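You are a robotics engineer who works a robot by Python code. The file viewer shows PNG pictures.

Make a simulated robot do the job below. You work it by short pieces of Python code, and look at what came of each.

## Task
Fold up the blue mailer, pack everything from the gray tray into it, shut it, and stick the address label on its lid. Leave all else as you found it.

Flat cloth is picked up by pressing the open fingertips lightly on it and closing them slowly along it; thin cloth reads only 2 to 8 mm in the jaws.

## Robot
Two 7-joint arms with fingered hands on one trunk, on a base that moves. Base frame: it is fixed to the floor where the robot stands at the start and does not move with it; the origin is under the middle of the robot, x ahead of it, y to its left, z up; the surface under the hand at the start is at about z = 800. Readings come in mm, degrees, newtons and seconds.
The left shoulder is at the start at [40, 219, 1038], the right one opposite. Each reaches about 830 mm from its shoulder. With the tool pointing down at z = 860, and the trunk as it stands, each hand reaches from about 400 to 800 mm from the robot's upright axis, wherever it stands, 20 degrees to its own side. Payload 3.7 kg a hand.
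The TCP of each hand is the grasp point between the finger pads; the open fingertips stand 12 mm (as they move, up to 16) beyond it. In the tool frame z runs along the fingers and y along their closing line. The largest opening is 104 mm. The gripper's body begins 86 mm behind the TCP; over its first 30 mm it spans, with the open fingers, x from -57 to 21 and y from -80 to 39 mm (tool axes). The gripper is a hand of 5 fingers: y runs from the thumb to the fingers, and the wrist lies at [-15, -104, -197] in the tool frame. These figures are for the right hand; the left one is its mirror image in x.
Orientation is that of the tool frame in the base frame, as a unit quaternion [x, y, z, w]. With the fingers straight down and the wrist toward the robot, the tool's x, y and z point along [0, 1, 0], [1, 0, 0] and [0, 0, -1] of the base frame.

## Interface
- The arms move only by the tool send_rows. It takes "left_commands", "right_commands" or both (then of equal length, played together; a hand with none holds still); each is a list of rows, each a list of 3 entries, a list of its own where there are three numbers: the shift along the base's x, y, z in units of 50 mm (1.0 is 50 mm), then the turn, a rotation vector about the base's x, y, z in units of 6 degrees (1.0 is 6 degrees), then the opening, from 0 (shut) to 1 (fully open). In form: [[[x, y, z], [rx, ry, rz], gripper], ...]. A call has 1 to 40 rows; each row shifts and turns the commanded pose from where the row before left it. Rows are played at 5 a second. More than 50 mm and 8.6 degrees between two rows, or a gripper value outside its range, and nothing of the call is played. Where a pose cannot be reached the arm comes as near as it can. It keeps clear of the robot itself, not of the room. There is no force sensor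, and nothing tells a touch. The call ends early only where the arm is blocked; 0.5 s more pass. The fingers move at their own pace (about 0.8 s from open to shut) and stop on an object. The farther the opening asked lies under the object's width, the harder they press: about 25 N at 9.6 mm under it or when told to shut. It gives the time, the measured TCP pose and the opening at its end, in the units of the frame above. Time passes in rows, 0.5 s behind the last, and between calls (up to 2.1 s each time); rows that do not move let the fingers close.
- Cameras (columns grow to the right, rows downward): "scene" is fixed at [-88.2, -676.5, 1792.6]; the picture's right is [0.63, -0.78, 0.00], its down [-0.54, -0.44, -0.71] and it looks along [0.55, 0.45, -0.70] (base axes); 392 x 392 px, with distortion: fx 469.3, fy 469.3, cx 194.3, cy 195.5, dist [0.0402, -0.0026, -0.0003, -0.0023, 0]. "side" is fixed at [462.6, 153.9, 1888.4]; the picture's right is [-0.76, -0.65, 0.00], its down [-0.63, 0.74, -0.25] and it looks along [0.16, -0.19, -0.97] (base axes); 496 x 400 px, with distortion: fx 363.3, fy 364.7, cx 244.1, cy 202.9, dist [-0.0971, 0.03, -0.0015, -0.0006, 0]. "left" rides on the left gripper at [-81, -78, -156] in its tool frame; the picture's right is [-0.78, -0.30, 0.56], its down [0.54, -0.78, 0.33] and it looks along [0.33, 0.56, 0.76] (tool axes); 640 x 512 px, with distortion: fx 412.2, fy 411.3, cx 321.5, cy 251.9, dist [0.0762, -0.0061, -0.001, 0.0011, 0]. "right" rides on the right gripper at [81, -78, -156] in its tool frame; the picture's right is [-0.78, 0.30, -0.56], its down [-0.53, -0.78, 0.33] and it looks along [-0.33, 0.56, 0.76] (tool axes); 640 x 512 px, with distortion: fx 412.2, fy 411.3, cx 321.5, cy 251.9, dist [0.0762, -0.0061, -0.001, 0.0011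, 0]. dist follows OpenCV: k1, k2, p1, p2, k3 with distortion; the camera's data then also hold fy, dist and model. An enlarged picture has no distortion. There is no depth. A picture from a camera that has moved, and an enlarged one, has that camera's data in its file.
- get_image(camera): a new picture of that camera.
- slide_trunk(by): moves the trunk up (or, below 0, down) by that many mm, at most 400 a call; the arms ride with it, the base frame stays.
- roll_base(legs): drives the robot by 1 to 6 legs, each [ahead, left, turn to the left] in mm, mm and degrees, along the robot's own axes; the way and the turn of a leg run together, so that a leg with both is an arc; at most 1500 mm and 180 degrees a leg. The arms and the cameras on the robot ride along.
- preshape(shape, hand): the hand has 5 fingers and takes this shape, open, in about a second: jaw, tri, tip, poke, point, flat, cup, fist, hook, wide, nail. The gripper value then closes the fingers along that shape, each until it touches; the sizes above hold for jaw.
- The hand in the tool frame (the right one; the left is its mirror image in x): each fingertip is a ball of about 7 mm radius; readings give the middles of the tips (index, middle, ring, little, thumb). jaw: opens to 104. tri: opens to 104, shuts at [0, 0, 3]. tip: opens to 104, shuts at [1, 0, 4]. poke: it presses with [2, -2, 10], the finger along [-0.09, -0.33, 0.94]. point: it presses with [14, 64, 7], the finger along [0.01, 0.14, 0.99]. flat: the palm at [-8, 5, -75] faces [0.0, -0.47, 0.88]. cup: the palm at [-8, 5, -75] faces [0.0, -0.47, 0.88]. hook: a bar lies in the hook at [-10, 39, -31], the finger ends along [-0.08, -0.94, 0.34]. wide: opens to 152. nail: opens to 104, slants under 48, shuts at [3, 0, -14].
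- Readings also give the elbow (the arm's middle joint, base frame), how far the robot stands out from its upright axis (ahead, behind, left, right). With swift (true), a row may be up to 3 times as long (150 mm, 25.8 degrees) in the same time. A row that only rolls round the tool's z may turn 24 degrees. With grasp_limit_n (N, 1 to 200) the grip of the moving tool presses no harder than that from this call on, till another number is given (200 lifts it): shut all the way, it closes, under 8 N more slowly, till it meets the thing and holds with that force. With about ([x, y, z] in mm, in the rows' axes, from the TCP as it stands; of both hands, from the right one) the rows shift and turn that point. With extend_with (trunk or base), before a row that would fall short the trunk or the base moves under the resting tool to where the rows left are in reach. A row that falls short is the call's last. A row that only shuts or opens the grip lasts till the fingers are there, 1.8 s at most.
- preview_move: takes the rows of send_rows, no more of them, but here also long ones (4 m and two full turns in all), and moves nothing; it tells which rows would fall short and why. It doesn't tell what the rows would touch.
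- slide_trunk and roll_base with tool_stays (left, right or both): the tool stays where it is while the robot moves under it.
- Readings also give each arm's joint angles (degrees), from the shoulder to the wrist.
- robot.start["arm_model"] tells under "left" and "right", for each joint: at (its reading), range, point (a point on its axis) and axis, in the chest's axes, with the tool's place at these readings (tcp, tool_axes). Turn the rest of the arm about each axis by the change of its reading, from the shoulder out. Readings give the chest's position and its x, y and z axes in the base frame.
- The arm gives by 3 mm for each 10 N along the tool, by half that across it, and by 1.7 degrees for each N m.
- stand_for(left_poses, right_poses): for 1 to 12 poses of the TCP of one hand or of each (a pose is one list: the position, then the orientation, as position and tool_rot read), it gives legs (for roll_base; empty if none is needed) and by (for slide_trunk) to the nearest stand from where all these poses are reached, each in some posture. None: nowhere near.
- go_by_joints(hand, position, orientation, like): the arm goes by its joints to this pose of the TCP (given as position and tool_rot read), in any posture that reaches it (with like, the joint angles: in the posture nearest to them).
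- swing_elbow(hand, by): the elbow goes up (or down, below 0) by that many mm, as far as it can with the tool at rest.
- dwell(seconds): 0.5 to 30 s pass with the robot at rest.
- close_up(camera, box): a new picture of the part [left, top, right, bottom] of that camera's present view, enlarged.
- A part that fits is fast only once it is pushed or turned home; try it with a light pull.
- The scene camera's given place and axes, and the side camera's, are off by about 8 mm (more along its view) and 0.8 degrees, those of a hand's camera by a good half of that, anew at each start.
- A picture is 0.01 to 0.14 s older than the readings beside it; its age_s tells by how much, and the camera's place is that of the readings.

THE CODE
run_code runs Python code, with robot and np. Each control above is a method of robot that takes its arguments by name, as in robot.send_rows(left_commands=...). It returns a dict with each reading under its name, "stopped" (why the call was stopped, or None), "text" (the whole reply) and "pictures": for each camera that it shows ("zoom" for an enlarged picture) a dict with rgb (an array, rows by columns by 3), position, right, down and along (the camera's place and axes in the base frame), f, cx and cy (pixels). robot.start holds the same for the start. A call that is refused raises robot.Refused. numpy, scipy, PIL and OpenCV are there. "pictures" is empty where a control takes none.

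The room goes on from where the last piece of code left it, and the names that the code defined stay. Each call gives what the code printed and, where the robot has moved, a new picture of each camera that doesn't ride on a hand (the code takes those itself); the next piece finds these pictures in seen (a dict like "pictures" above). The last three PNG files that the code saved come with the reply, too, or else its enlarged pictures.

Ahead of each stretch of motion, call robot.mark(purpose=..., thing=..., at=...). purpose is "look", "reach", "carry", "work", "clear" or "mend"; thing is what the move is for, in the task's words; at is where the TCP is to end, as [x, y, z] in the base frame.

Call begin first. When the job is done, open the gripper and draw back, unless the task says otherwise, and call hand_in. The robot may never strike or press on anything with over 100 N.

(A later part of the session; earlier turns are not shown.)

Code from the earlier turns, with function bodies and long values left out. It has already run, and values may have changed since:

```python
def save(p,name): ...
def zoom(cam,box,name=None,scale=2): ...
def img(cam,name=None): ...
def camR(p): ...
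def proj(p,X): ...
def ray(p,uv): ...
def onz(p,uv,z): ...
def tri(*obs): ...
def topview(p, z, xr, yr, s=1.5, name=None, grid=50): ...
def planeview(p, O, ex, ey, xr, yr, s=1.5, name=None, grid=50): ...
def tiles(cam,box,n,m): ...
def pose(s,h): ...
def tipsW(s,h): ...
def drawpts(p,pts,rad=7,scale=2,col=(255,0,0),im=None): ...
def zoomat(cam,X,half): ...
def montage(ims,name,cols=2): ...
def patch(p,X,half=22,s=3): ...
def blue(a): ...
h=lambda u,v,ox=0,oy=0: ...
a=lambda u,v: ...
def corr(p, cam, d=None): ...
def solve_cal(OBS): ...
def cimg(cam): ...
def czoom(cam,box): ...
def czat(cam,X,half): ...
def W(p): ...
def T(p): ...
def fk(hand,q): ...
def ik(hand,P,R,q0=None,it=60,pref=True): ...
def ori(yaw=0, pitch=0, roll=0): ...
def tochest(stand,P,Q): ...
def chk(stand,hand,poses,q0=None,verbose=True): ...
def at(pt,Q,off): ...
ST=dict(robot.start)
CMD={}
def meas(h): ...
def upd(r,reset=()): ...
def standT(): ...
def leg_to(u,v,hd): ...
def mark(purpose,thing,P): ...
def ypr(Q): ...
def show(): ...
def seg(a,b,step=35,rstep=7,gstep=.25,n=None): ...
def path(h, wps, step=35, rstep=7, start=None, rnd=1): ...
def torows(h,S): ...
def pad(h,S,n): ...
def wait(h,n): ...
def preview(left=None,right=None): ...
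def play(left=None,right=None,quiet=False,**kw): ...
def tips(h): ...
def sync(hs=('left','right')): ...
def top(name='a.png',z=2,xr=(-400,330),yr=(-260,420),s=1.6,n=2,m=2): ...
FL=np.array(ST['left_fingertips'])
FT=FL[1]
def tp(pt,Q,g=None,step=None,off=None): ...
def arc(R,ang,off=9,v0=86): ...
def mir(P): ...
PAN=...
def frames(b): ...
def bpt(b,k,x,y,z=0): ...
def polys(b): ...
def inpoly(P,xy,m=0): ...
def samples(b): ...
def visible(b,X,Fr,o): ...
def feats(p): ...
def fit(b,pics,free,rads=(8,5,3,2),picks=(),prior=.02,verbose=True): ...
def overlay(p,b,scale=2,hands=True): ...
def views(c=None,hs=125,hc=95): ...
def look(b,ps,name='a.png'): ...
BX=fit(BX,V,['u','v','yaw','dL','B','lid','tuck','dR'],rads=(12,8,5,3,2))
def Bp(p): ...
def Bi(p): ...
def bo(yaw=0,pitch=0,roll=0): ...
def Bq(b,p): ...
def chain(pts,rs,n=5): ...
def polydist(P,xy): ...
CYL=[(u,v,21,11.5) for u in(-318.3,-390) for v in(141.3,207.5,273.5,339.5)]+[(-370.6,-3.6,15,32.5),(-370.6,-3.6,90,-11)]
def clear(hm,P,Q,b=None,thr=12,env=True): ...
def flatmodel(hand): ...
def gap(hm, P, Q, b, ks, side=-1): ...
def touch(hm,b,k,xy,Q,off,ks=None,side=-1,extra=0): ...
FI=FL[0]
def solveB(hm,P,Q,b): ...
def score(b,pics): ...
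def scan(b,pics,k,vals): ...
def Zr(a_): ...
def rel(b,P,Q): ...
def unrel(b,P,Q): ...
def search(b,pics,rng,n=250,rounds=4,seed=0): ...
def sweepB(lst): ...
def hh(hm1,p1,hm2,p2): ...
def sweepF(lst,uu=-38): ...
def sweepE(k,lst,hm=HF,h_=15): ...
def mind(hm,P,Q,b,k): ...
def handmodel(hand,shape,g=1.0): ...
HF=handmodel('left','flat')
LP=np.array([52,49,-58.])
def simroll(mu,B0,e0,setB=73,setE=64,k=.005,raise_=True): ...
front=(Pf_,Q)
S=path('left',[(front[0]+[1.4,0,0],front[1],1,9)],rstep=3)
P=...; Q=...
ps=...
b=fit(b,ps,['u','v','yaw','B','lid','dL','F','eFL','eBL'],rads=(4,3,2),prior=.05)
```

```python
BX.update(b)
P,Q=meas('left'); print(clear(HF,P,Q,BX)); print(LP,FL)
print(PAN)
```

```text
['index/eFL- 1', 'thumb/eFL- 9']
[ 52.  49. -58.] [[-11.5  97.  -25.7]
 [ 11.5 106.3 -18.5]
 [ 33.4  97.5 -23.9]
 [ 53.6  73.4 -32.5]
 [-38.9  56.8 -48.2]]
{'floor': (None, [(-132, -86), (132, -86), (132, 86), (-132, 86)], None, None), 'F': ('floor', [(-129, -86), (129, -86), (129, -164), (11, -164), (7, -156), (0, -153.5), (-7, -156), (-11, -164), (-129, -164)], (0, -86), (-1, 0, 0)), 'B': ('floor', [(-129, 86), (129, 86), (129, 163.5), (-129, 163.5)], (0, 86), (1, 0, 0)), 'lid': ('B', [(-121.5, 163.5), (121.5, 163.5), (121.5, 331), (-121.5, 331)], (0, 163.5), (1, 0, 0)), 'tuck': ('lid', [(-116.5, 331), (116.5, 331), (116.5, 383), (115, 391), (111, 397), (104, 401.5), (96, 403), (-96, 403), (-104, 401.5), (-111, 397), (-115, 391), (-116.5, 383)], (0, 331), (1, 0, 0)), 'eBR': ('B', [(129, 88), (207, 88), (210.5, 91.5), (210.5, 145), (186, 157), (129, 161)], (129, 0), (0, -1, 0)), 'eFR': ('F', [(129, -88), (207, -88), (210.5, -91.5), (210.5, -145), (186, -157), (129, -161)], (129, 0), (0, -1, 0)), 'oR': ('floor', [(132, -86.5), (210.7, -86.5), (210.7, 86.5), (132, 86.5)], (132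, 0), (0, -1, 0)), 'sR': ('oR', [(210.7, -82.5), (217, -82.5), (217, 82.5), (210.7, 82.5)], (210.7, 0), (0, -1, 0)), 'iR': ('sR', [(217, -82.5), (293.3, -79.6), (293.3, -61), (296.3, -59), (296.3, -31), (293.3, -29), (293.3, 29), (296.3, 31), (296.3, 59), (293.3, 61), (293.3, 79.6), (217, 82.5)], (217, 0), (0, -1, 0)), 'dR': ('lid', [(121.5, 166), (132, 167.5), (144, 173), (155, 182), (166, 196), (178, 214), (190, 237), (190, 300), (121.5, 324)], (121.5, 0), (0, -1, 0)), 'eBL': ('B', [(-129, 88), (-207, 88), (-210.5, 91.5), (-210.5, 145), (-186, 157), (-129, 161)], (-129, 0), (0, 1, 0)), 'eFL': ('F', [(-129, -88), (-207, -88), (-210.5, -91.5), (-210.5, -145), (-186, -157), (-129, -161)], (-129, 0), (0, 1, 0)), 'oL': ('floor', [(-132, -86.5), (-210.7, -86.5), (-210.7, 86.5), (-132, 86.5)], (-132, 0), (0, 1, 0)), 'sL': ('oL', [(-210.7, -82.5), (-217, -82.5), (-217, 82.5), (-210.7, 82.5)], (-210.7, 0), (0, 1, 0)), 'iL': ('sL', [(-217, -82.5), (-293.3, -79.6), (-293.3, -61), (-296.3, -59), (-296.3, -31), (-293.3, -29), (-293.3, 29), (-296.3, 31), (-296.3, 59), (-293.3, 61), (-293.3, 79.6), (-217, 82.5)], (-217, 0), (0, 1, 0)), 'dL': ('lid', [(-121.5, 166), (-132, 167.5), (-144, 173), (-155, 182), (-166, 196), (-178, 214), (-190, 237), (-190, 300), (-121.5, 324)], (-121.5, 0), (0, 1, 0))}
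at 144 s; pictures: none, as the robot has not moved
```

```python
def free_set(hm,P,Q,b,k,rng):
    ok=[e for e in rng if mind(hm,P,Q,{**b,k:e},k)[0]>-.5]
    out=[];s=None
    for e in ok:
        if s is None: s=p=e
        elif e-p>rng[1]-rng[0]+.01: out.append((s,p)); s=p=e
        else: p=e
    if s is not None: out.append((s,p))
    return out
wp=[tp(Bp([-82,-12,40]),bo(-92,-10,4),1,12),tp(Bp([-104,-2,66]),bo(-86,-3,0),1,16),tp(Bp([-108,-4,100]),bo(-84,12,0),1,22),tp(Bp([-80,-22,112]),bo(-84,28,1),1,22)]
S=path('left',wp)
bb={**BX,'F':68}
for P,Q,g in S: print(Bi(P+Q.apply(FT)).round(0),free_set(HF,P,Q,bb,'eFL',np.arange(80,156,2)),free_set(HF,P,Q,bb,'eBL',np.arange(70,120,2)),clear(HF,P,Q,{**bb,'eFL':95},thr=5))
preview(left=S)
```

```text
[-64. -23.  31.] [(np.int64(144), np.int64(154))] [(np.int64(70), np.int64(118))] ['index/eFL+ -9', 'middle/eFL+ 0', 'thumb/eFL- -9']
[-73. -18.  35.] [(np.int64(136), np.int64(154))] [(np.int64(70), np.int64(96)), (np.int64(118), np.int64(118))] ['index/eFL- -8', 'middle/eFL+ 2', 'thumb/eFL- -8']
[-82. -12.  40.] [(np.int64(128), np.int64(154))] [(np.int64(70), np.int64(86)), (np.int64(110), np.int64(118))] ['little/eBL+ 0', 'index/eFL+ -10', 'thumb/eFL- -7']
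[-93.  -7.  53.] [(np.int64(118), np.int64(154))] [(np.int64(70), np.int64(78)), (np.int64(100), np.int64(118))] ['little/eBL- -7', 'index/eFL- -8', 'thumb/eFL- 4']
[-104.   -2.   66.] [(np.int64(80), np.int64(86)), (np.int64(108), np.int64(154))] [(np.int64(70), np.int64(72)), (np.int64(90), np.int64(96)), (np.int64(104), np.int64(118))] ['ring/eBL+ 5', 'little/eBL- -4', 'index/eFL+ -4']
[-105.   -3.   78.] [(np.int64(80), np.int64(94)), (np.int64(104), np.int64(154))] [(np.int64(70), np.int64(76)), (np.int64(86), np.int64(118))] ['little/eBL- 0', 'index/eFL+ -1']
[-106.   -3.   89.] [(np.int64(80), np.int64(154))] [(np.int64(70), np.int64(118))] ['index/eFL+ 5']
[-105.   -5.   98.] [(np.int64(80), np.int64(154))] [(np.int64(70), np.int64(118))] []
[-98. -10. 104.] [(np.int64(80), np.int64(154))] [(np.int64(70), np.int64(118))] []
[-89. -16. 108.] [(np.int64(80), np.int64(154))] [(np.int64(70), np.int64(118))] []
[-80. -22. 112.] [(np.int64(80), np.int64(154))] [(np.int64(70), np.int64(118))] []
preview 11 every row is in reach
left fingertips at the last pose, as now bent (base frame): [[615.0, 326.0, 910.0], [631.0, 307.0, 911.0], [656.0, 309.0, 912.0], [685.0, 324.0, 912.0], [603.0, 380.0, 912.0]]
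at 144 s; pictures: scene, side
```

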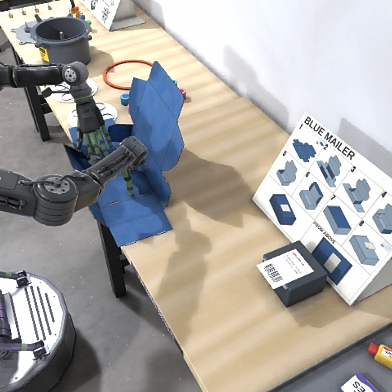

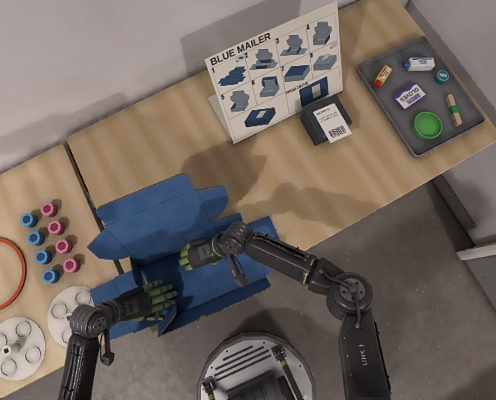

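```python
wp=[tp(Bp([-80,-26,44]),bo(-97,-9,4),1,12),tp(Bp([-96,-20,68]),bo(-92,-4,0),1,14),tp(Bp([-100,-18,100]),bo(-86,10,0),1,20),tp(Bp([-80,-20,112]),bo(-84,28,1),1,22)]
S=path('left',wp)
for P,Q,g in S: print(Bi(P+Q.apply(FT)).round(0),[tuple(map(int,x)) for x in free_set(HF,P,Q,bb,'eFL',np.arange(80,156,2))],[tuple(map(int,x)) for x in free_set(HF,P,Q,bb,'eBL',np.arange(70,120,2))])
ok=all(mind(HF,P,Q,BX,'eBL')[0]>1 for P,Q,g in S); print(ok)
if ok:
    upd(robot.dwell(seconds=3))
    mark('clear','left ears of the mailer',S[-1][0])
    play(left=S)
    ps=[czat('side',W([BX['u']-40,BX['v']+30,30]),90),czat('scene',W([BX['u']-40,BX['v']+30,30]),100),cimg('left'),cimg('right')]
    b=dict(BX); b.update(F=70,eFL=90)
    b=search(b,ps,{'F':9,'eFL':15},n=60,rounds=3)
    b=fit(b,ps,['u','v','yaw','B','lid','dL','F','eFL','eBL'],rads=(4,3,2),prior=.05)
    look(b,ps)
```

```text
[-63. -28.  32.] [(146, 154)] [(70, 118)]
[-72. -27.  38.] [(140, 154)] [(70, 118)]
[-80. -26.  44.] [(134, 154)] [(70, 118)]
[-88. -23.  56.] [(124, 154)] [(70, 94), (102, 118)]
[-96. -20.  68.] [(80, 88), (116, 154)] [(70, 88), (96, 118)]
[-97. -19.  79.] [(80, 96), (114, 154)] [(70, 118)]
[-98. -19.  90.] [(80, 154)] [(70, 118)]
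[-97. -17.  98.] [(80, 154)] [(70, 118)]
[-92. -18. 105.] [(80, 154)] [(70, 118)]
[-86. -19. 109.] [(80, 154)] [(70, 118)]
[-80. -20. 112.] [(80, 154)] [(70, 118)]
True
left P [-176.7  -85.1   44.7] ypr [-89.9  28.    0.8] w 0.1 flat dev [ 0.6 -0.8 -0.9] 0.3deg q [32, 35, -28, 74, 106, -76, -81]
right P [ 53.1 -45.3  13.4] ypr [76.1  0.9 -0.1] w 92.7 jaw dev [-1.1  1.2  5.9] 1.9deg q [68, 26, -85, 64, 105, -52, -55]
stand [ -54.9 -586.4   -4.9  149.5] t 149.5
score 0.38
{'u': -12.2, 'v': -63.0, 'yaw': -6.1, 'B': 69.3, 'lid': 0.1, 'dL': 14.7, 'F': 64.6, 'eFL': 87.2, 'eBL': 87.6} med res 0.49
at 150 s; pictures: scene, side, a.png
```

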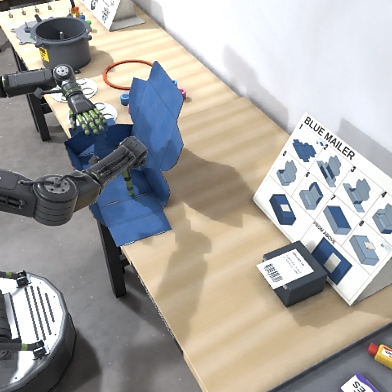

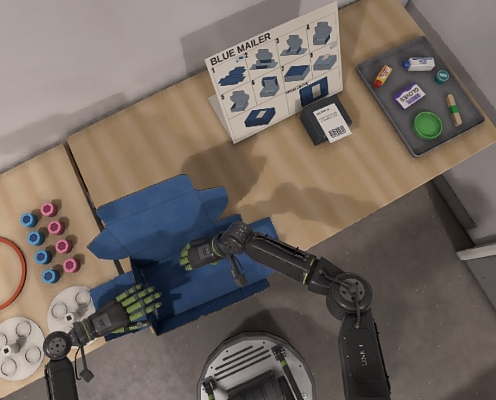

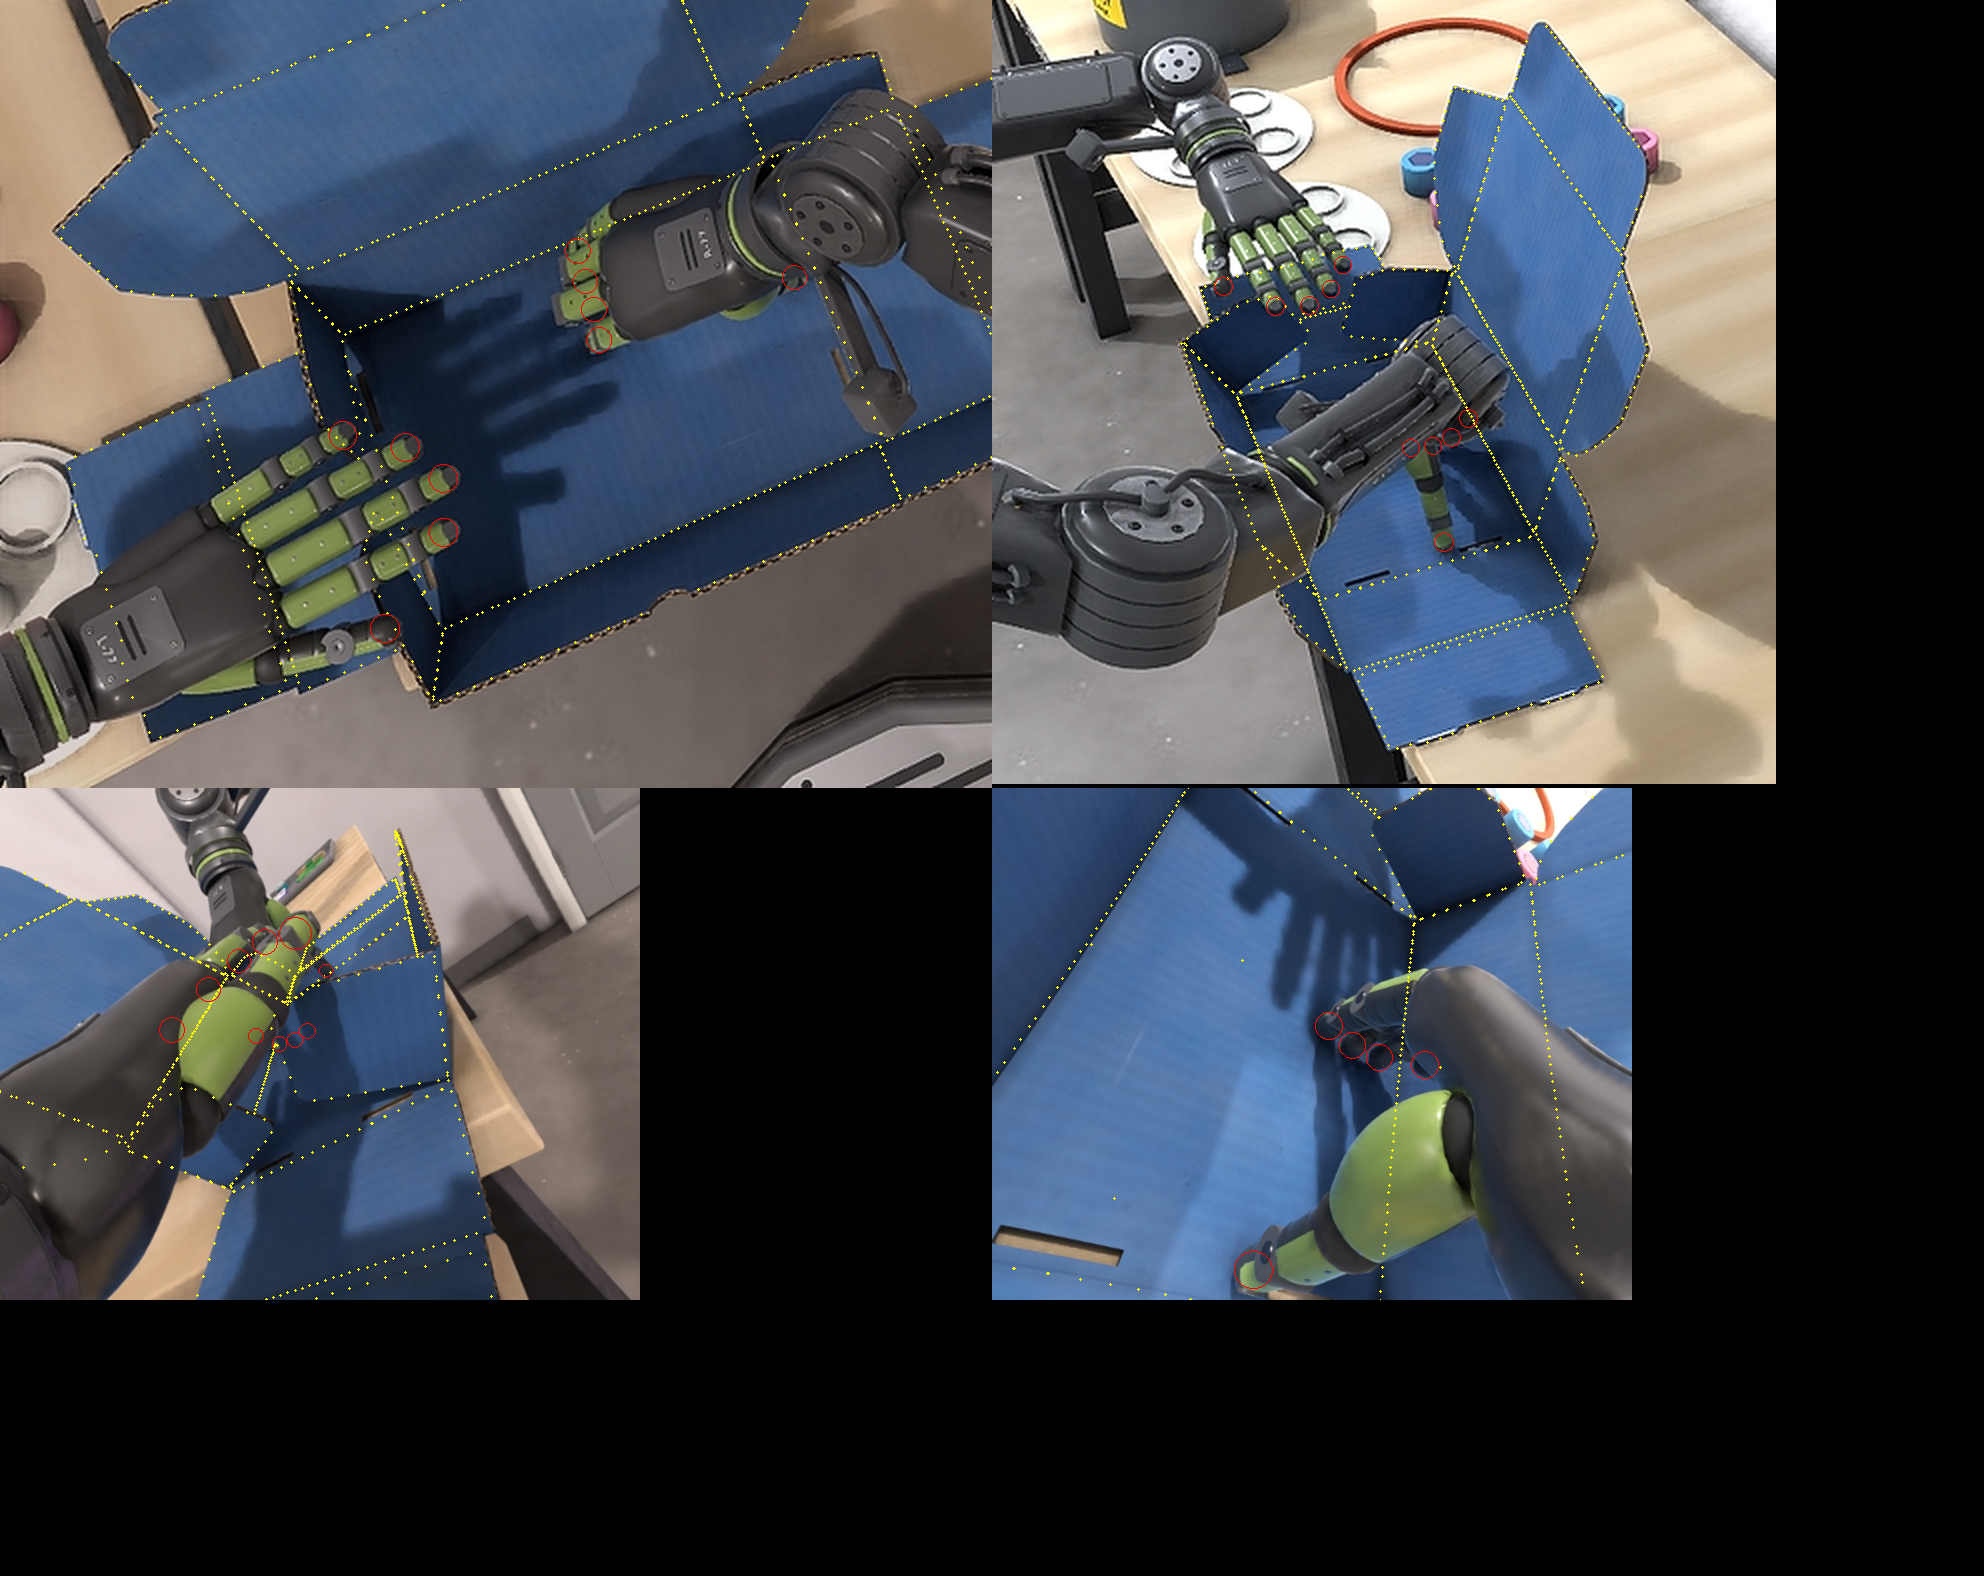

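```python
BX.update(b)
def edge_pose(hm,b,k,a_,Q,off,r):
    # hand point 'off' (radius r) on the top edge of ear k, a_ mm from the ear's crease
    sx=-1 if k[-1]=='L' else 1; sy=-1 if k[1]=='F' else 1
    hgt=161-4*a_/57
    pt=bpt(b,k,sx*(129+a_),sy*(hgt+r)); up=bpt(b,k,sx*(129+a_),sy*(hgt+r+1))-pt
    P=pt-Q.apply(off)
    for _ in range(6): P=P-up*mind(hm,P,Q,b,k)[0]*.8
    return P,up
TC=np.array([-39,42,-56.])
Qf=bo(-84,28,10); Qb=bo(-84,28,-15)
fr=[];bk=[]
for an in (64.6,72,80,87,92):
    bb={**BX,'F':an}; P,up=edge_pose(HF,bb,'eFL',47,Qf,TC,10); fr.append((P,Qf,up)); print('F',an,Bi(P+Qf.apply(TC)).round(0),clear(HF,P,Qf,bb,thr=9))
for an in (69.3,76,83,88,91):
    bb={**BX,'F':81,'B':an}; P,up=edge_pose(HF,bb,'eBL',50,Qb,LP,9); bk.append((P,Qb,up)); print('B',an,Bi(P+Qb.apply(LP)).round(0),clear(HF,P,Qb,bb,thr=9))
print(Bi(CMD['left'][0]+CMD['left'][1].apply(TC)))
for an in (81,86,90,93): print(an,Bi(bpt({**BX,'F':an},'eFL',-207,-88)).round(1))
```

```text
F 64.6 [-131.  -79.   96.] ['thumb/eFL- -0']
F 72 [-131.  -67.   94.] ['thumb/eFL- -0']
F 80 [-131.  -54.   91.] ['thumb/eFL- -0']
F 87 [-131.  -43.   86.] ['thumb/eFL- -0']
F 92 [-131.  -36.   82.] ['ring/eBL+ 8', 'little/eBL+ 5', 'thumb/eFL- -0']
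B 69.3 [-131.   68.   94.] ['ring/eBL+ 6', 'little/eBL+ 0']
B 76 [-131.   57.   91.] ['ring/eBL+ 8', 'little/eBL+ 0']
B 83 [-131.   46.   87.] ['little/eBL- 0']
B 88 [-131.   39.   83.] ['little/eBL+ 0']
B 91 [-131.   35.   81.] ['little/eBL- 0']
[-146.76782282  -77.36690383  114.04172145]
81 [-132.8   -9.4   15.4]
86 [-132.8   -8.4    8.7]
90 [-132.8   -8.1    3.2]
93 [-132.8   -8.1   -0.8]
at 150 s; pictures: none, as the robot has not moved
```

```python
def arc(hm,k,b,angs,a_,Q,off,r):
    out=[]
    for an in angs:
        P,up=edge_pose(hm,{**b,k[1]:an},k,a_,Q,off,r); out.append((P,Q,up))
    return out
fr=arc(HF,'eFL',BX,(64.6,71,78,84,89.5,85,80),47,Qf,TC,10)
bk=arc(HF,'eBL',{**BX,'F':81},(69.3,74,79,84,88,90,87,84,81,78),50,Qb,LP,9)
wp=[(fr[0][0]+[0,0,7],Qf,1,14)]+[(P,Q,1,13) for P,Q,u_ in fr]+[(fr[-1][0]+[0,4,14],Qf,1,15),(bk[0][0]+[0,-4,9],Qb,1,19)]+[(P,Q,1,10) for P,Q,u_ in bk]+[(bk[-1][0]+[0,0,7],Qb,1,8),(bk[-1][0]+[0,-8,22],Qb,1,18)]
S=path('left',wp)
for P,Q,g in S[9:16]: print(clear(HF,P,Q,{**BX,'F':81},thr=7))
r=preview(left=S)
if 'every row' in r['text']:
    mark('work','front and back wall of the mailer',S[-1][0])
    play(left=S)
    ps=[czat('side',W([BX['u']-40,BX['v']+30,30]),90),czat('scene',W([BX['u']-40,BX['v']+30,30]),100),cimg('left'),cimg('right')]
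    b=dict(BX); b.update(F=80,B=80)
    b=search(b,ps,{'F':6,'B':5},n=40,rounds=3)
    b=fit(b,ps,['u','v','yaw','B','lid','dL','F','eFL','eBL'],rads=(4,3,2),prior=.05)
    look(b,ps)
```

```text
[]
[]
[]
[]
[]
['ring/eBL+ 6', 'little/eBL+ -0']
['ring/eBL+ 5', 'little/eBL+ -4']
preview 26 every row is in reach
left fingertips at the last pose, as now bent (base frame): [[635.0, 292.0, 921.0], [651.0, 273.0, 914.0], [674.0, 275.0, 909.0], [703.0, 291.0, 903.0], [626.0, 344.0, 930.0]]
left P [-151.8  -72.9   50.4] ypr [-90.   27.9 -15.4] w 0.1 flat dev [ 1.2  0.1 -3.5] 0.4deg q [42, 28, -31, 59, 106, -84, -71]
right P [ 53.7 -45.4  13.6] ypr [76.1  0.9 -0.1] w 93.4 jaw dev [-0.5  1.1  6.1] 1.9deg q [68, 26, -85, 64, 105, -51, -55]
stand [ -54.9 -586.4   -4.8  151.1] t 155.1
score 0.41
{'u': -12.6, 'v': -63.5, 'yaw': -6.1, 'B': 78.7, 'lid': -0.0, 'dL': 14.0, 'F': 81.7, 'eFL': 86.0, 'eBL': 85.8} med res 0.42
at 155 s; pictures: scene, side, a.png
```

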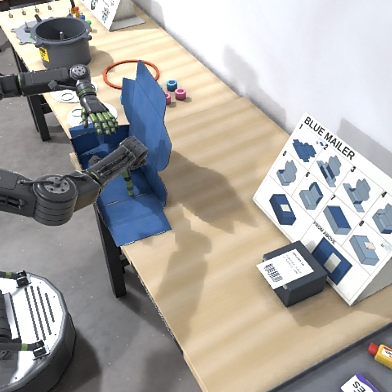

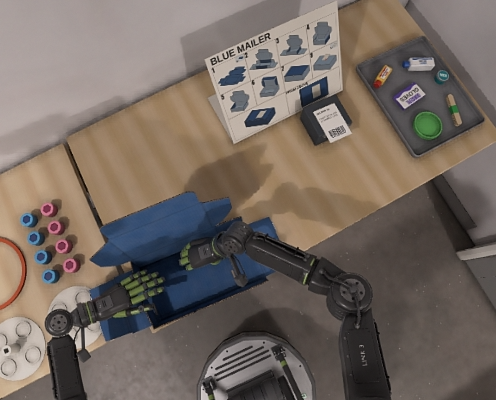

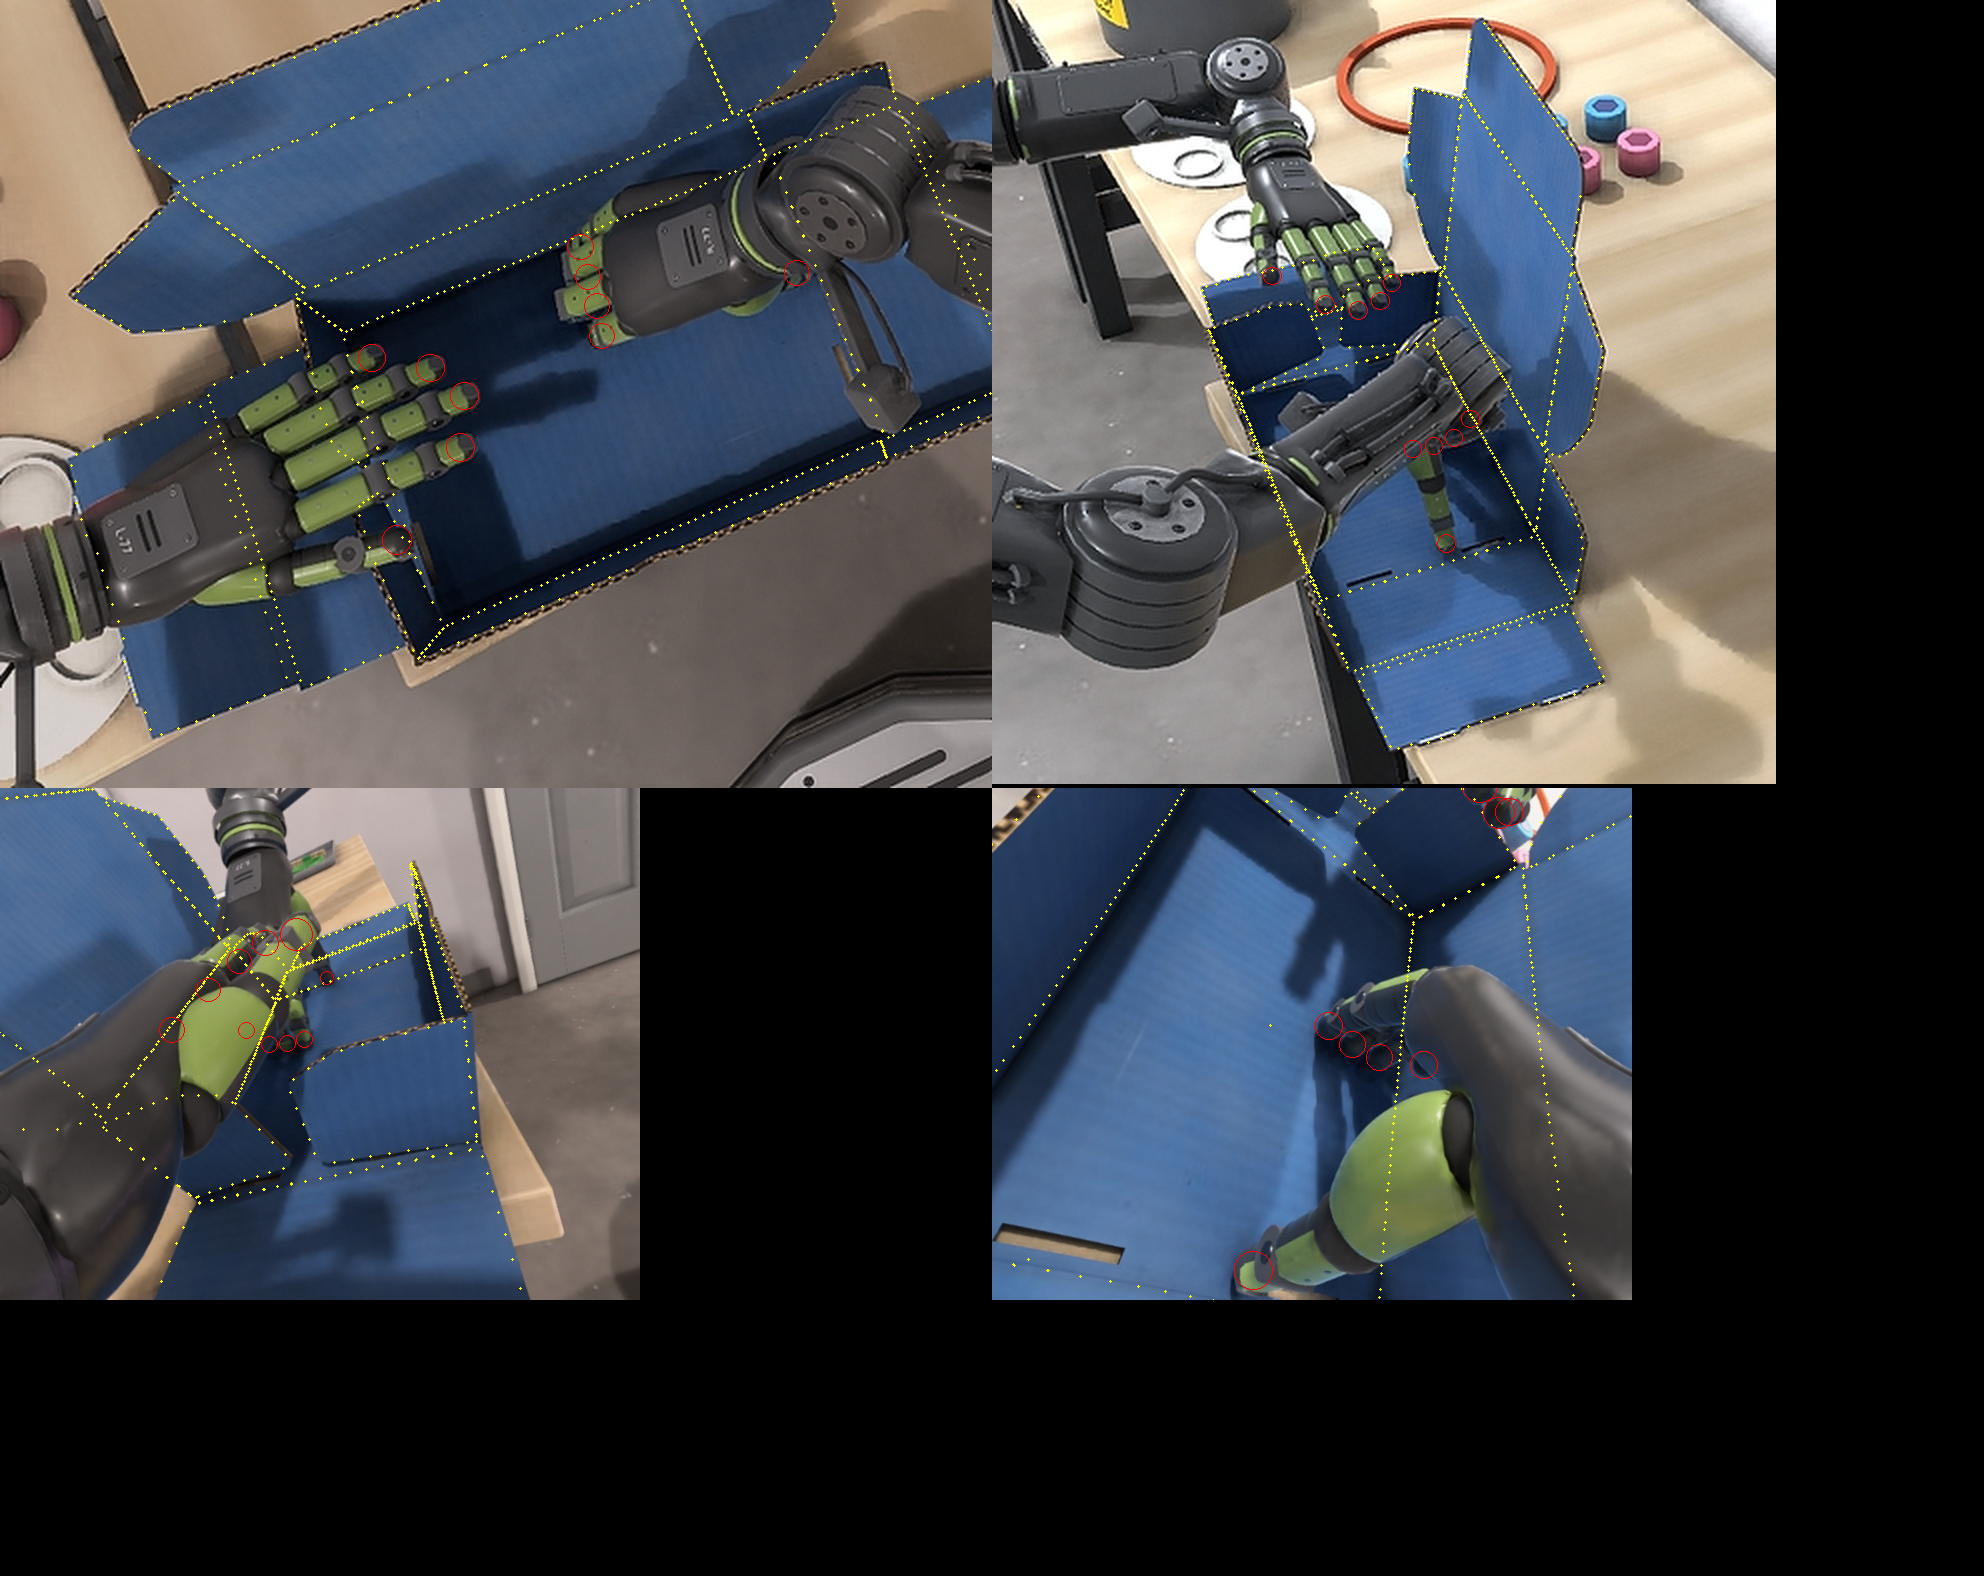

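```python
BX.update(b)
WK=['oL','sL','iL']
def wing(ang,r_,y_,o,off=FI,hm=HF,extra=0,s=0,i=0):
    bb={**BX,'oL':ang,'sL':s,'iL':i}; Q=bo(*o)
    k='oL' if r_<=78 else 'iL'
    return touch(hm,bb,k,(-132-r_,y_),Q,off,WK,extra=extra),Q,bb
sw=[]
for ang,r_,y_,o in ((0,72,-80,(-14,20,0)),(10,72,-78,(-16,20,0)),(25,72,-70,(-26,18,0)),(45,72,-56,(-44,14,0)),(65,70,-40,(-64,8,0)),(80,68,-30,(-78,3,0)),(90,68,-25,(-86,0,0))):
    P,Q,bb=wing(ang,r_,y_,o); sw.append((P,Q)); print(ang,(P+Q.apply(FI)).round(0),Bi(P+Q.apply(FI)).round(0),clear(HF,P,Q,bb,thr=8))
chk(standT(),'left',[(i,s_) for i,s_ in enumerate(sw)],np.array(ST['left_joint angles']))
print(CYL)
```

```text
0 [-224. -121.  -12.] [-204.  -80.  -12.] ['index/oL- 2', 'index/sL- 4', 'middle/sL- 5', 'index/iL- 7', 'middle/iL- 0', 'ring/iL- 1', 'index/table2 3', 'middle/table2 -3', 'ring/table2 -1', 'little/table2 3']
10 [-225. -119.    2.] [-205.  -78.    2.] ['index/oL- -0', 'index/sL- 2', 'middle/sL- 7', 'index/iL- 5', 'middle/iL- 2', 'ring/iL- 6']
25 [-221. -112.   21.] [-202.  -70.   21.] ['index/oL- -0', 'index/sL- 0', 'index/iL- 0', 'middle/iL- 5']
45 [-206.  -99.   46.] [-189.  -56.   46.] ['index/oL- 0', 'index/sL- 1', 'index/iL- 1']
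65 [-185.  -85.   61.] [-169.  -40.   61.] ['index/oL- 0', 'middle/oL- 3', 'index/sL- 3', 'index/iL- 6']
80 [-170.  -77.   66.] [-155.  -30.   66.] ['index/oL- 3', 'middle/oL- -0', 'index/sL- 8']
90 [-162.  -73.   69.] [-148.  -25.   69.] ['ring/eBL- 8', 'index/eFL- 6', 'middle/eFL- 4', 'index/oL- 8', 'middle/oL- -0']
left 0 err 0.0 margin 30 [-26.  26.  -3. 114.  26. -28.  -5.] elbow [ -70.  356. -265.] wrist [ 214.  298. -309.]
left 1 err 0.0 margin 28 [-26.  30.  -4. 116.  28. -29.  -3.] elbow [ -62.  379. -256.] wrist [ 220.  307. -295.]
left 2 err 0.0 margin 29 [-19.  48. -11. 115.  42. -26.  -3.] elbow [ -12.  455. -208.] wrist [ 251.  341. -267.]
left 3 err 0.0 margin 37 [  7.  66. -34. 107.  85. -27. -34.] elbow [  72.  504. -138.] wrist [ 322.  378. -225.]
left 4 err 0.0 margin 52 [ 25.  54. -33.  92.  94. -59. -56.] elbow [ 136.  471. -168.] wrist [ 417.  385. -186.]
left 5 err 0.0 margin 43 [ 43.  48. -45.  79.  96. -72. -67.] elbow [ 200.  446. -154.] wrist [ 483.  369. -162.]
left 6 err 0.0 margin 39 [ 53.  45. -55.  71.  99. -76. -73.] elbow [ 235.  431. -132.] wrist [ 517.  352. -148.]
[(-318.3, 141.3, 21, 11.5), (-318.3, 207.5, 21, 11.5), (-318.3, 273.5, 21, 11.5), (-318.3, 339.5, 21, 11.5), (-390, 141.3, 21, 11.5), (-390, 207.5, 21, 11.5), (-390, 273.5, 21, 11.5), (-390, 339.5, 21, 11.5), (-370.6, -3.6, 15, 32.5), (-370.6, -3.6, 90, -11)]
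at 155 s; pictures: none, as the robot has not moved
```

```python
Qa=bo(-18,22,0)
w1=wing(10,74,-74,(-19,21,0),FT)
w2=wing(25,72,-70,(-28,18,0))
wp=[tp(Bp([-140,-70,118]),bo(-62,26,-6),1,35),tp(Bp([-200,-135,70]),bo(-32,23,0),1,35),tp(Bp([-206,-122,2]),Qa,1,30),tp(Bp([-204,-102,-9]),Qa,1,14),tp(Bp([-204,-76,-9]),Qa,1,10),(w1[0],w1[1],1,9),(w2[0],w2[1],1,12)]
S=path('left',wp)
for P,Q,g in S: print(Bi(P+Q.apply(FT)).round(0),clear(HF,P,Q,BX,thr=7) if (P+Q.apply(FT))[2]<-5 or Bi(P+Q.apply(FT))[1]<-90 or (P+Q.apply(FT))[2]>60 else clear(HF,P,Q,None,thr=7))
r=preview(left=S)
```

```text
[-77.  -8. 115.] []
[-97. -28. 116.] []
[-119.  -49.  117.] []
[-137.  -68.  116.] []
[-151.  -82.  108.] []
[-162.  -94.   98.] []
[-174. -107.   89.] []
[-187. -121.   79.] []
[-197. -130.   67.] []
[-202. -130.   47.] []
[-204. -126.   25.] []
[-206. -122.    2.] []
[-205. -112.   -3.] []
[-204. -102.   -9.] []
[-204.  -93.   -9.] ['middle/oL- 4']
[-204.  -85.   -9.] ['middle/oL- 1', 'middle/sL- 4', 'ring/sL- 7', 'ring/iL- 2']
[-204.  -76.   -9.] ['index/oL- 2', 'middle/oL- -3', 'middle/sL- 0', 'ring/sL- 6', 'middle/iL- 4', 'ring/iL- -1', 'middle/table2 4', 'ring/table2 6']
[-206.  -75.   -4.] []
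[-207.  -74.    1.] []
[-210.  -68.    5.] []
[-212.  -61.    9.] []
[-215.  -55.   13.] []
[-217.  -49.   17.] []
preview 23 every row is in reach
left fingertips at the last pose, as now bent (base frame): [[643.0, 440.0, 820.0], [668.0, 444.0, 817.0], [681.0, 465.0, 819.0], [685.0, 498.0, 823.0], [595.0, 461.0, 829.0]]
at 155 s; pictures: scene, side
```

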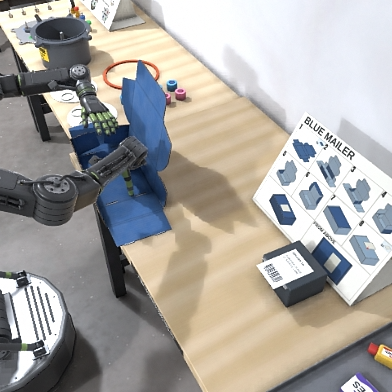

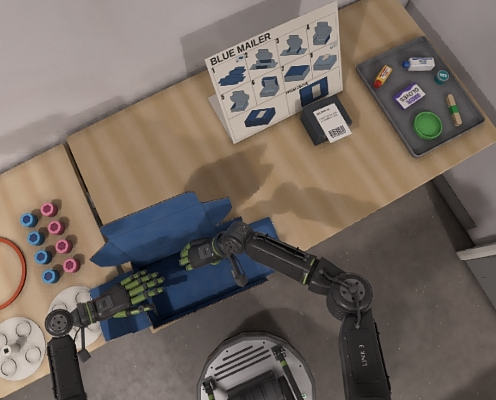

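```python
mark('reach','left side wall of the mailer',S[-1][0])
play(left=S)
def pics(du=-40,dv=30,z=30,hs=(90,100),hands=('left','right')): return [czat('side',W([BX['u']+du,BX['v']+dv,z]),hs[0]),czat('scene',W([BX['u']+du,BX['v']+dv,z]),hs[1])]+[cimg(c) for c in hands]
ps=pics()
b=dict(BX); b.update(oL=25)
b=search(b,ps,{'oL':8,'sL':8,'iL':8},n=40,rounds=3)
b=fit(b,ps,['u','v','yaw','B','F','eFL','eBL','oL','iL'],rads=(4,3,2),prior=.05)
look(b,ps)
```

```text
left P [-276.8 -174.8  -35.2] ypr [-34.1  17.6  -0.4] w 0.1 flat dev [ 0.9  0.3 -2. ] 0.6deg q [-19, 40, -3, 114, 54, -35, -22]
right P [ 50.9 -42.   15. ] ypr [75.5  0.9 -0.4] w 93.7 jaw dev [-3.3  4.5  7.5] 2.0deg q [68, 26, -85, 64, 104, -51, -55]
stand [ -54.9 -586.4   -4.8  149.3] t 160.2
score 0.24
{'u': -15.2, 'v': -61.9, 'yaw': -6.6, 'B': 79.3, 'F': 83.0, 'eFL': 89.6, 'eBL': 86.1, 'oL': 22.3, 'iL': 9.2} med res 0.61
at 160 s; pictures: scene, side, a.png
```

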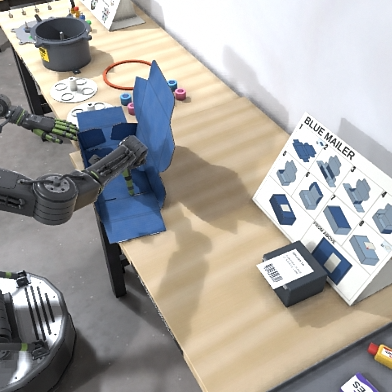

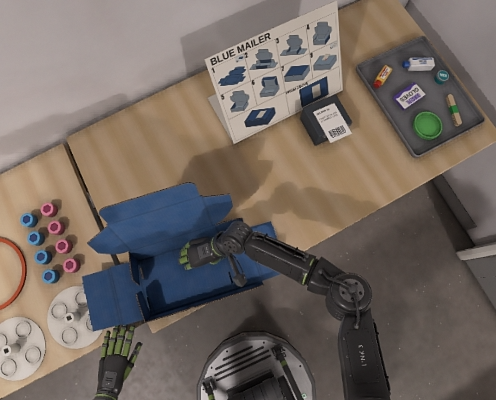

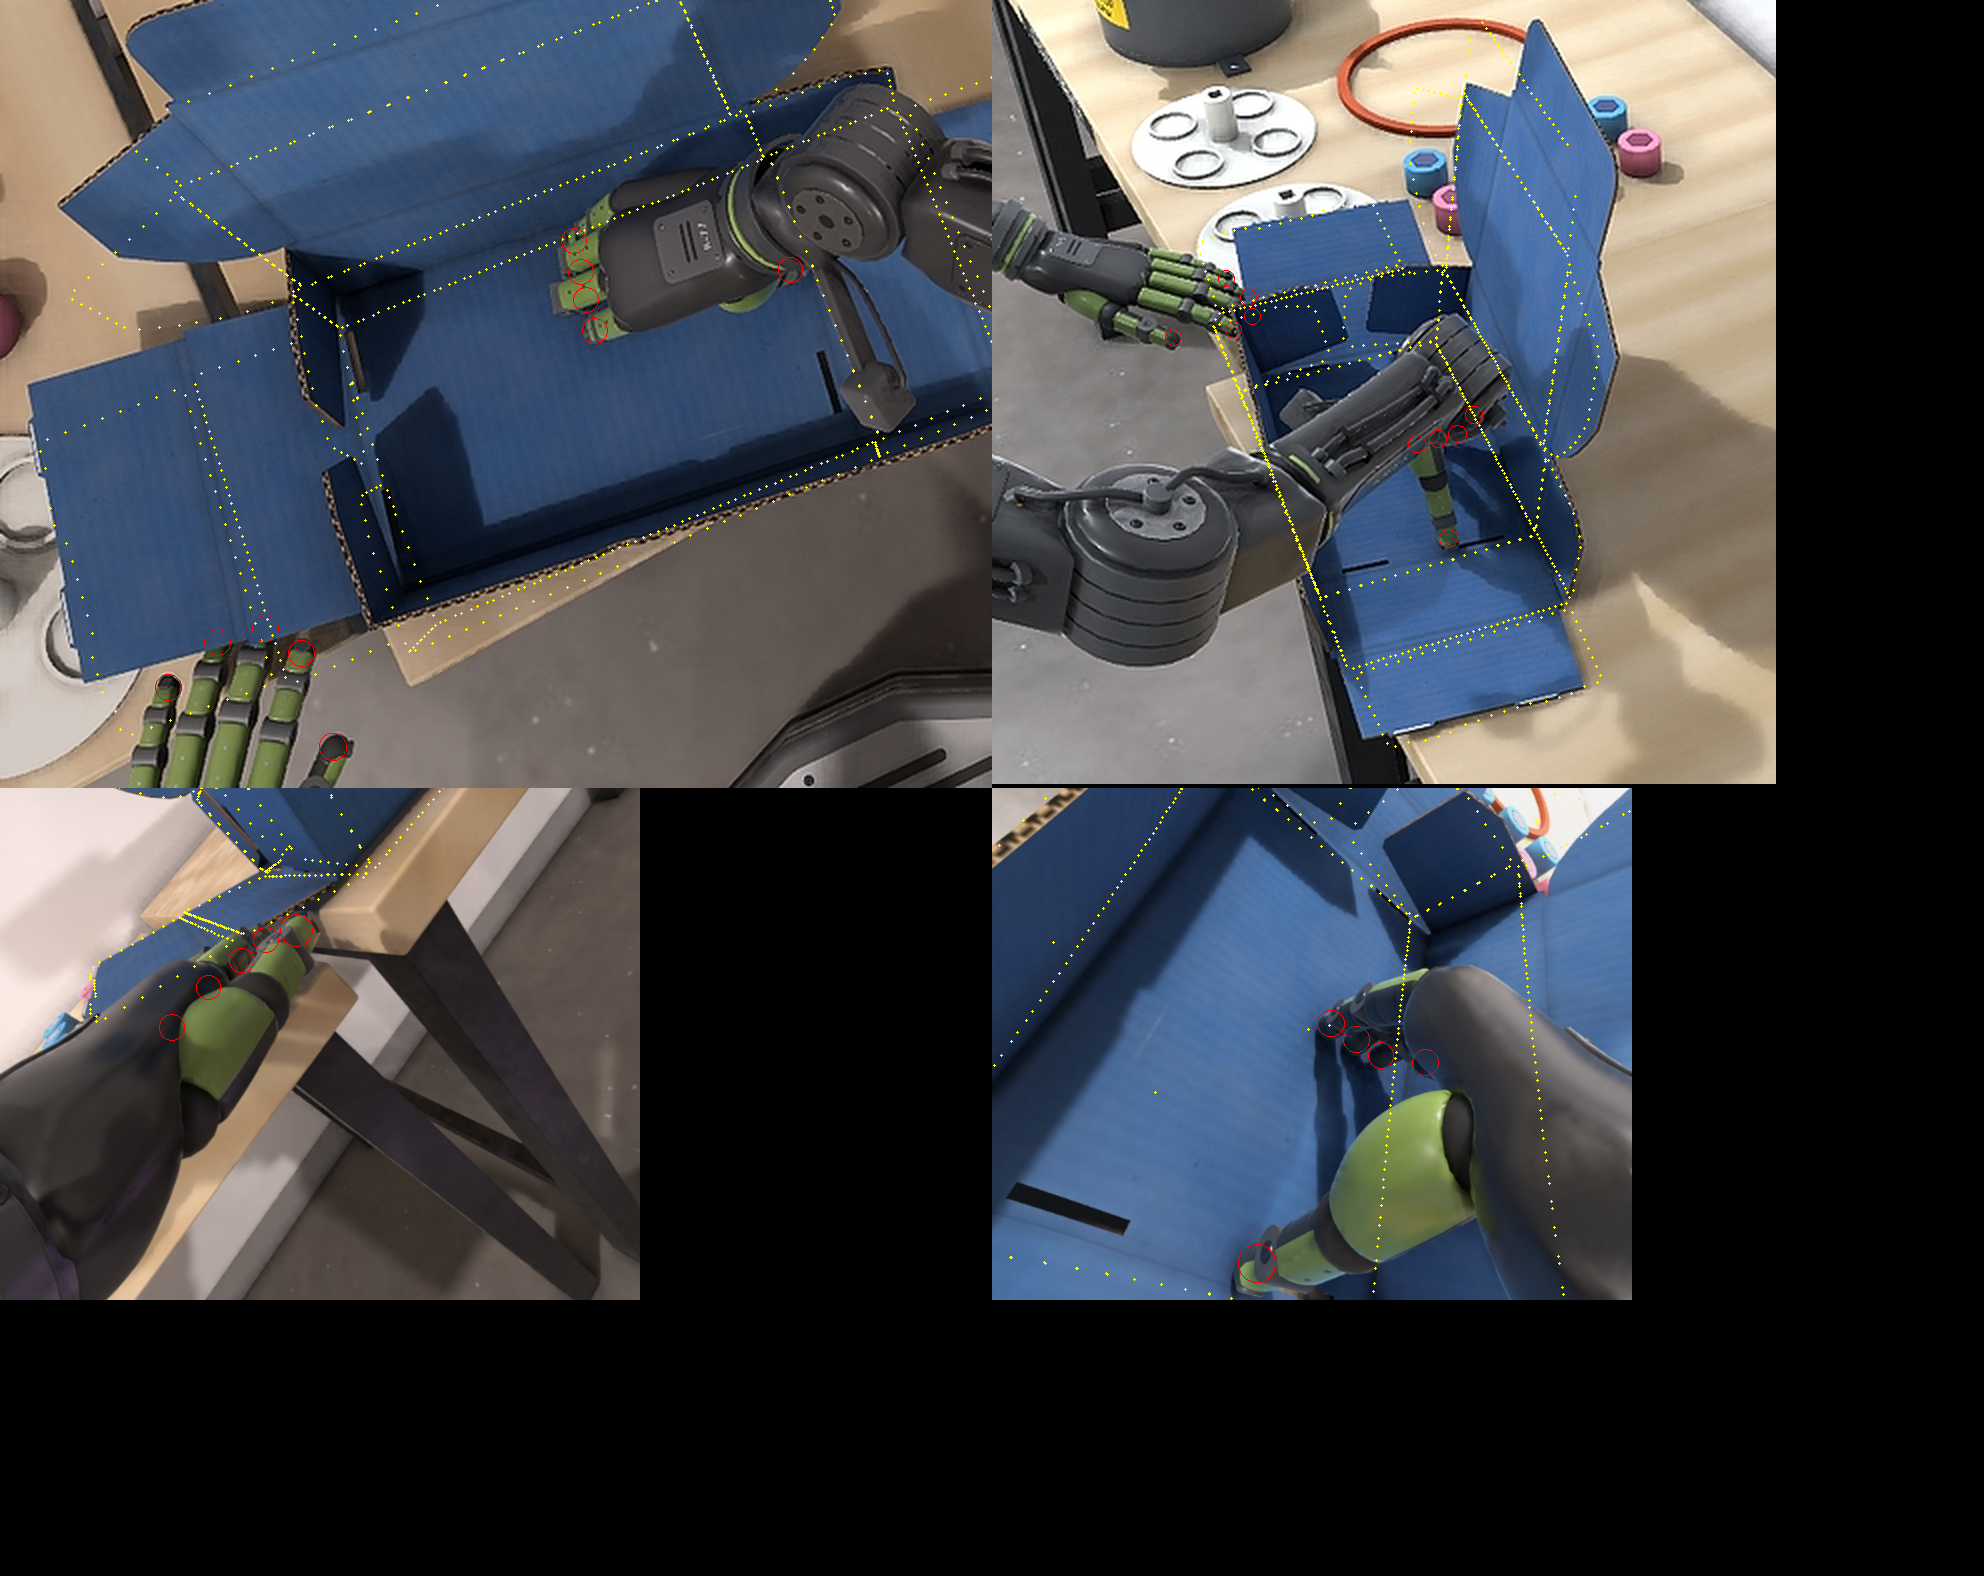

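```python
b=dict(BX); b.update(oL=15,yaw=-12,v=-52,u=-16,rx=-4,z=5)
b=search(b,ps,{'u':8,'v':8,'yaw':4,'rx':5,'oL':8,'z':4},n=200,rounds=4)
b=fit(b,ps,['u','v','yaw','z','rx','ry','B','F','eFL','eBL','oL','iL','oR','lid'],rads=(8,5,3,2),prior=.05)
look(b,ps)
print([Bi(t).round(0) for t in tips('left')],[t.round(0) for t in tips('right')])
```

```text
score 0.37
{'u': -17.0, 'v': -51.9, 'yaw': -11.3, 'z': 2.4, 'rx': -0.8, 'ry': 0.0, 'B': 76.1, 'F': 81.7, 'eFL': 84.2, 'eBL': 86.2, 'oL': 15.7, 'iL': 1.3, 'oR': 1.7, 'lid': -0.4} med res 0.37
[array([-201.,  -70.,   17.]), array([-216.,  -50.,   13.]), array([-241.,  -47.,   17.]), array([-271.,  -60.,   21.]), array([-197., -121.,   27.])] [array([ -6., -34.,  13.]), array([ -2., -16.,  14.]), array([ 2., -1., 16.]), array([ 8., 13., 35.]), array([106., -56.,  12.])]
at 160 s; pictures: a.png
```

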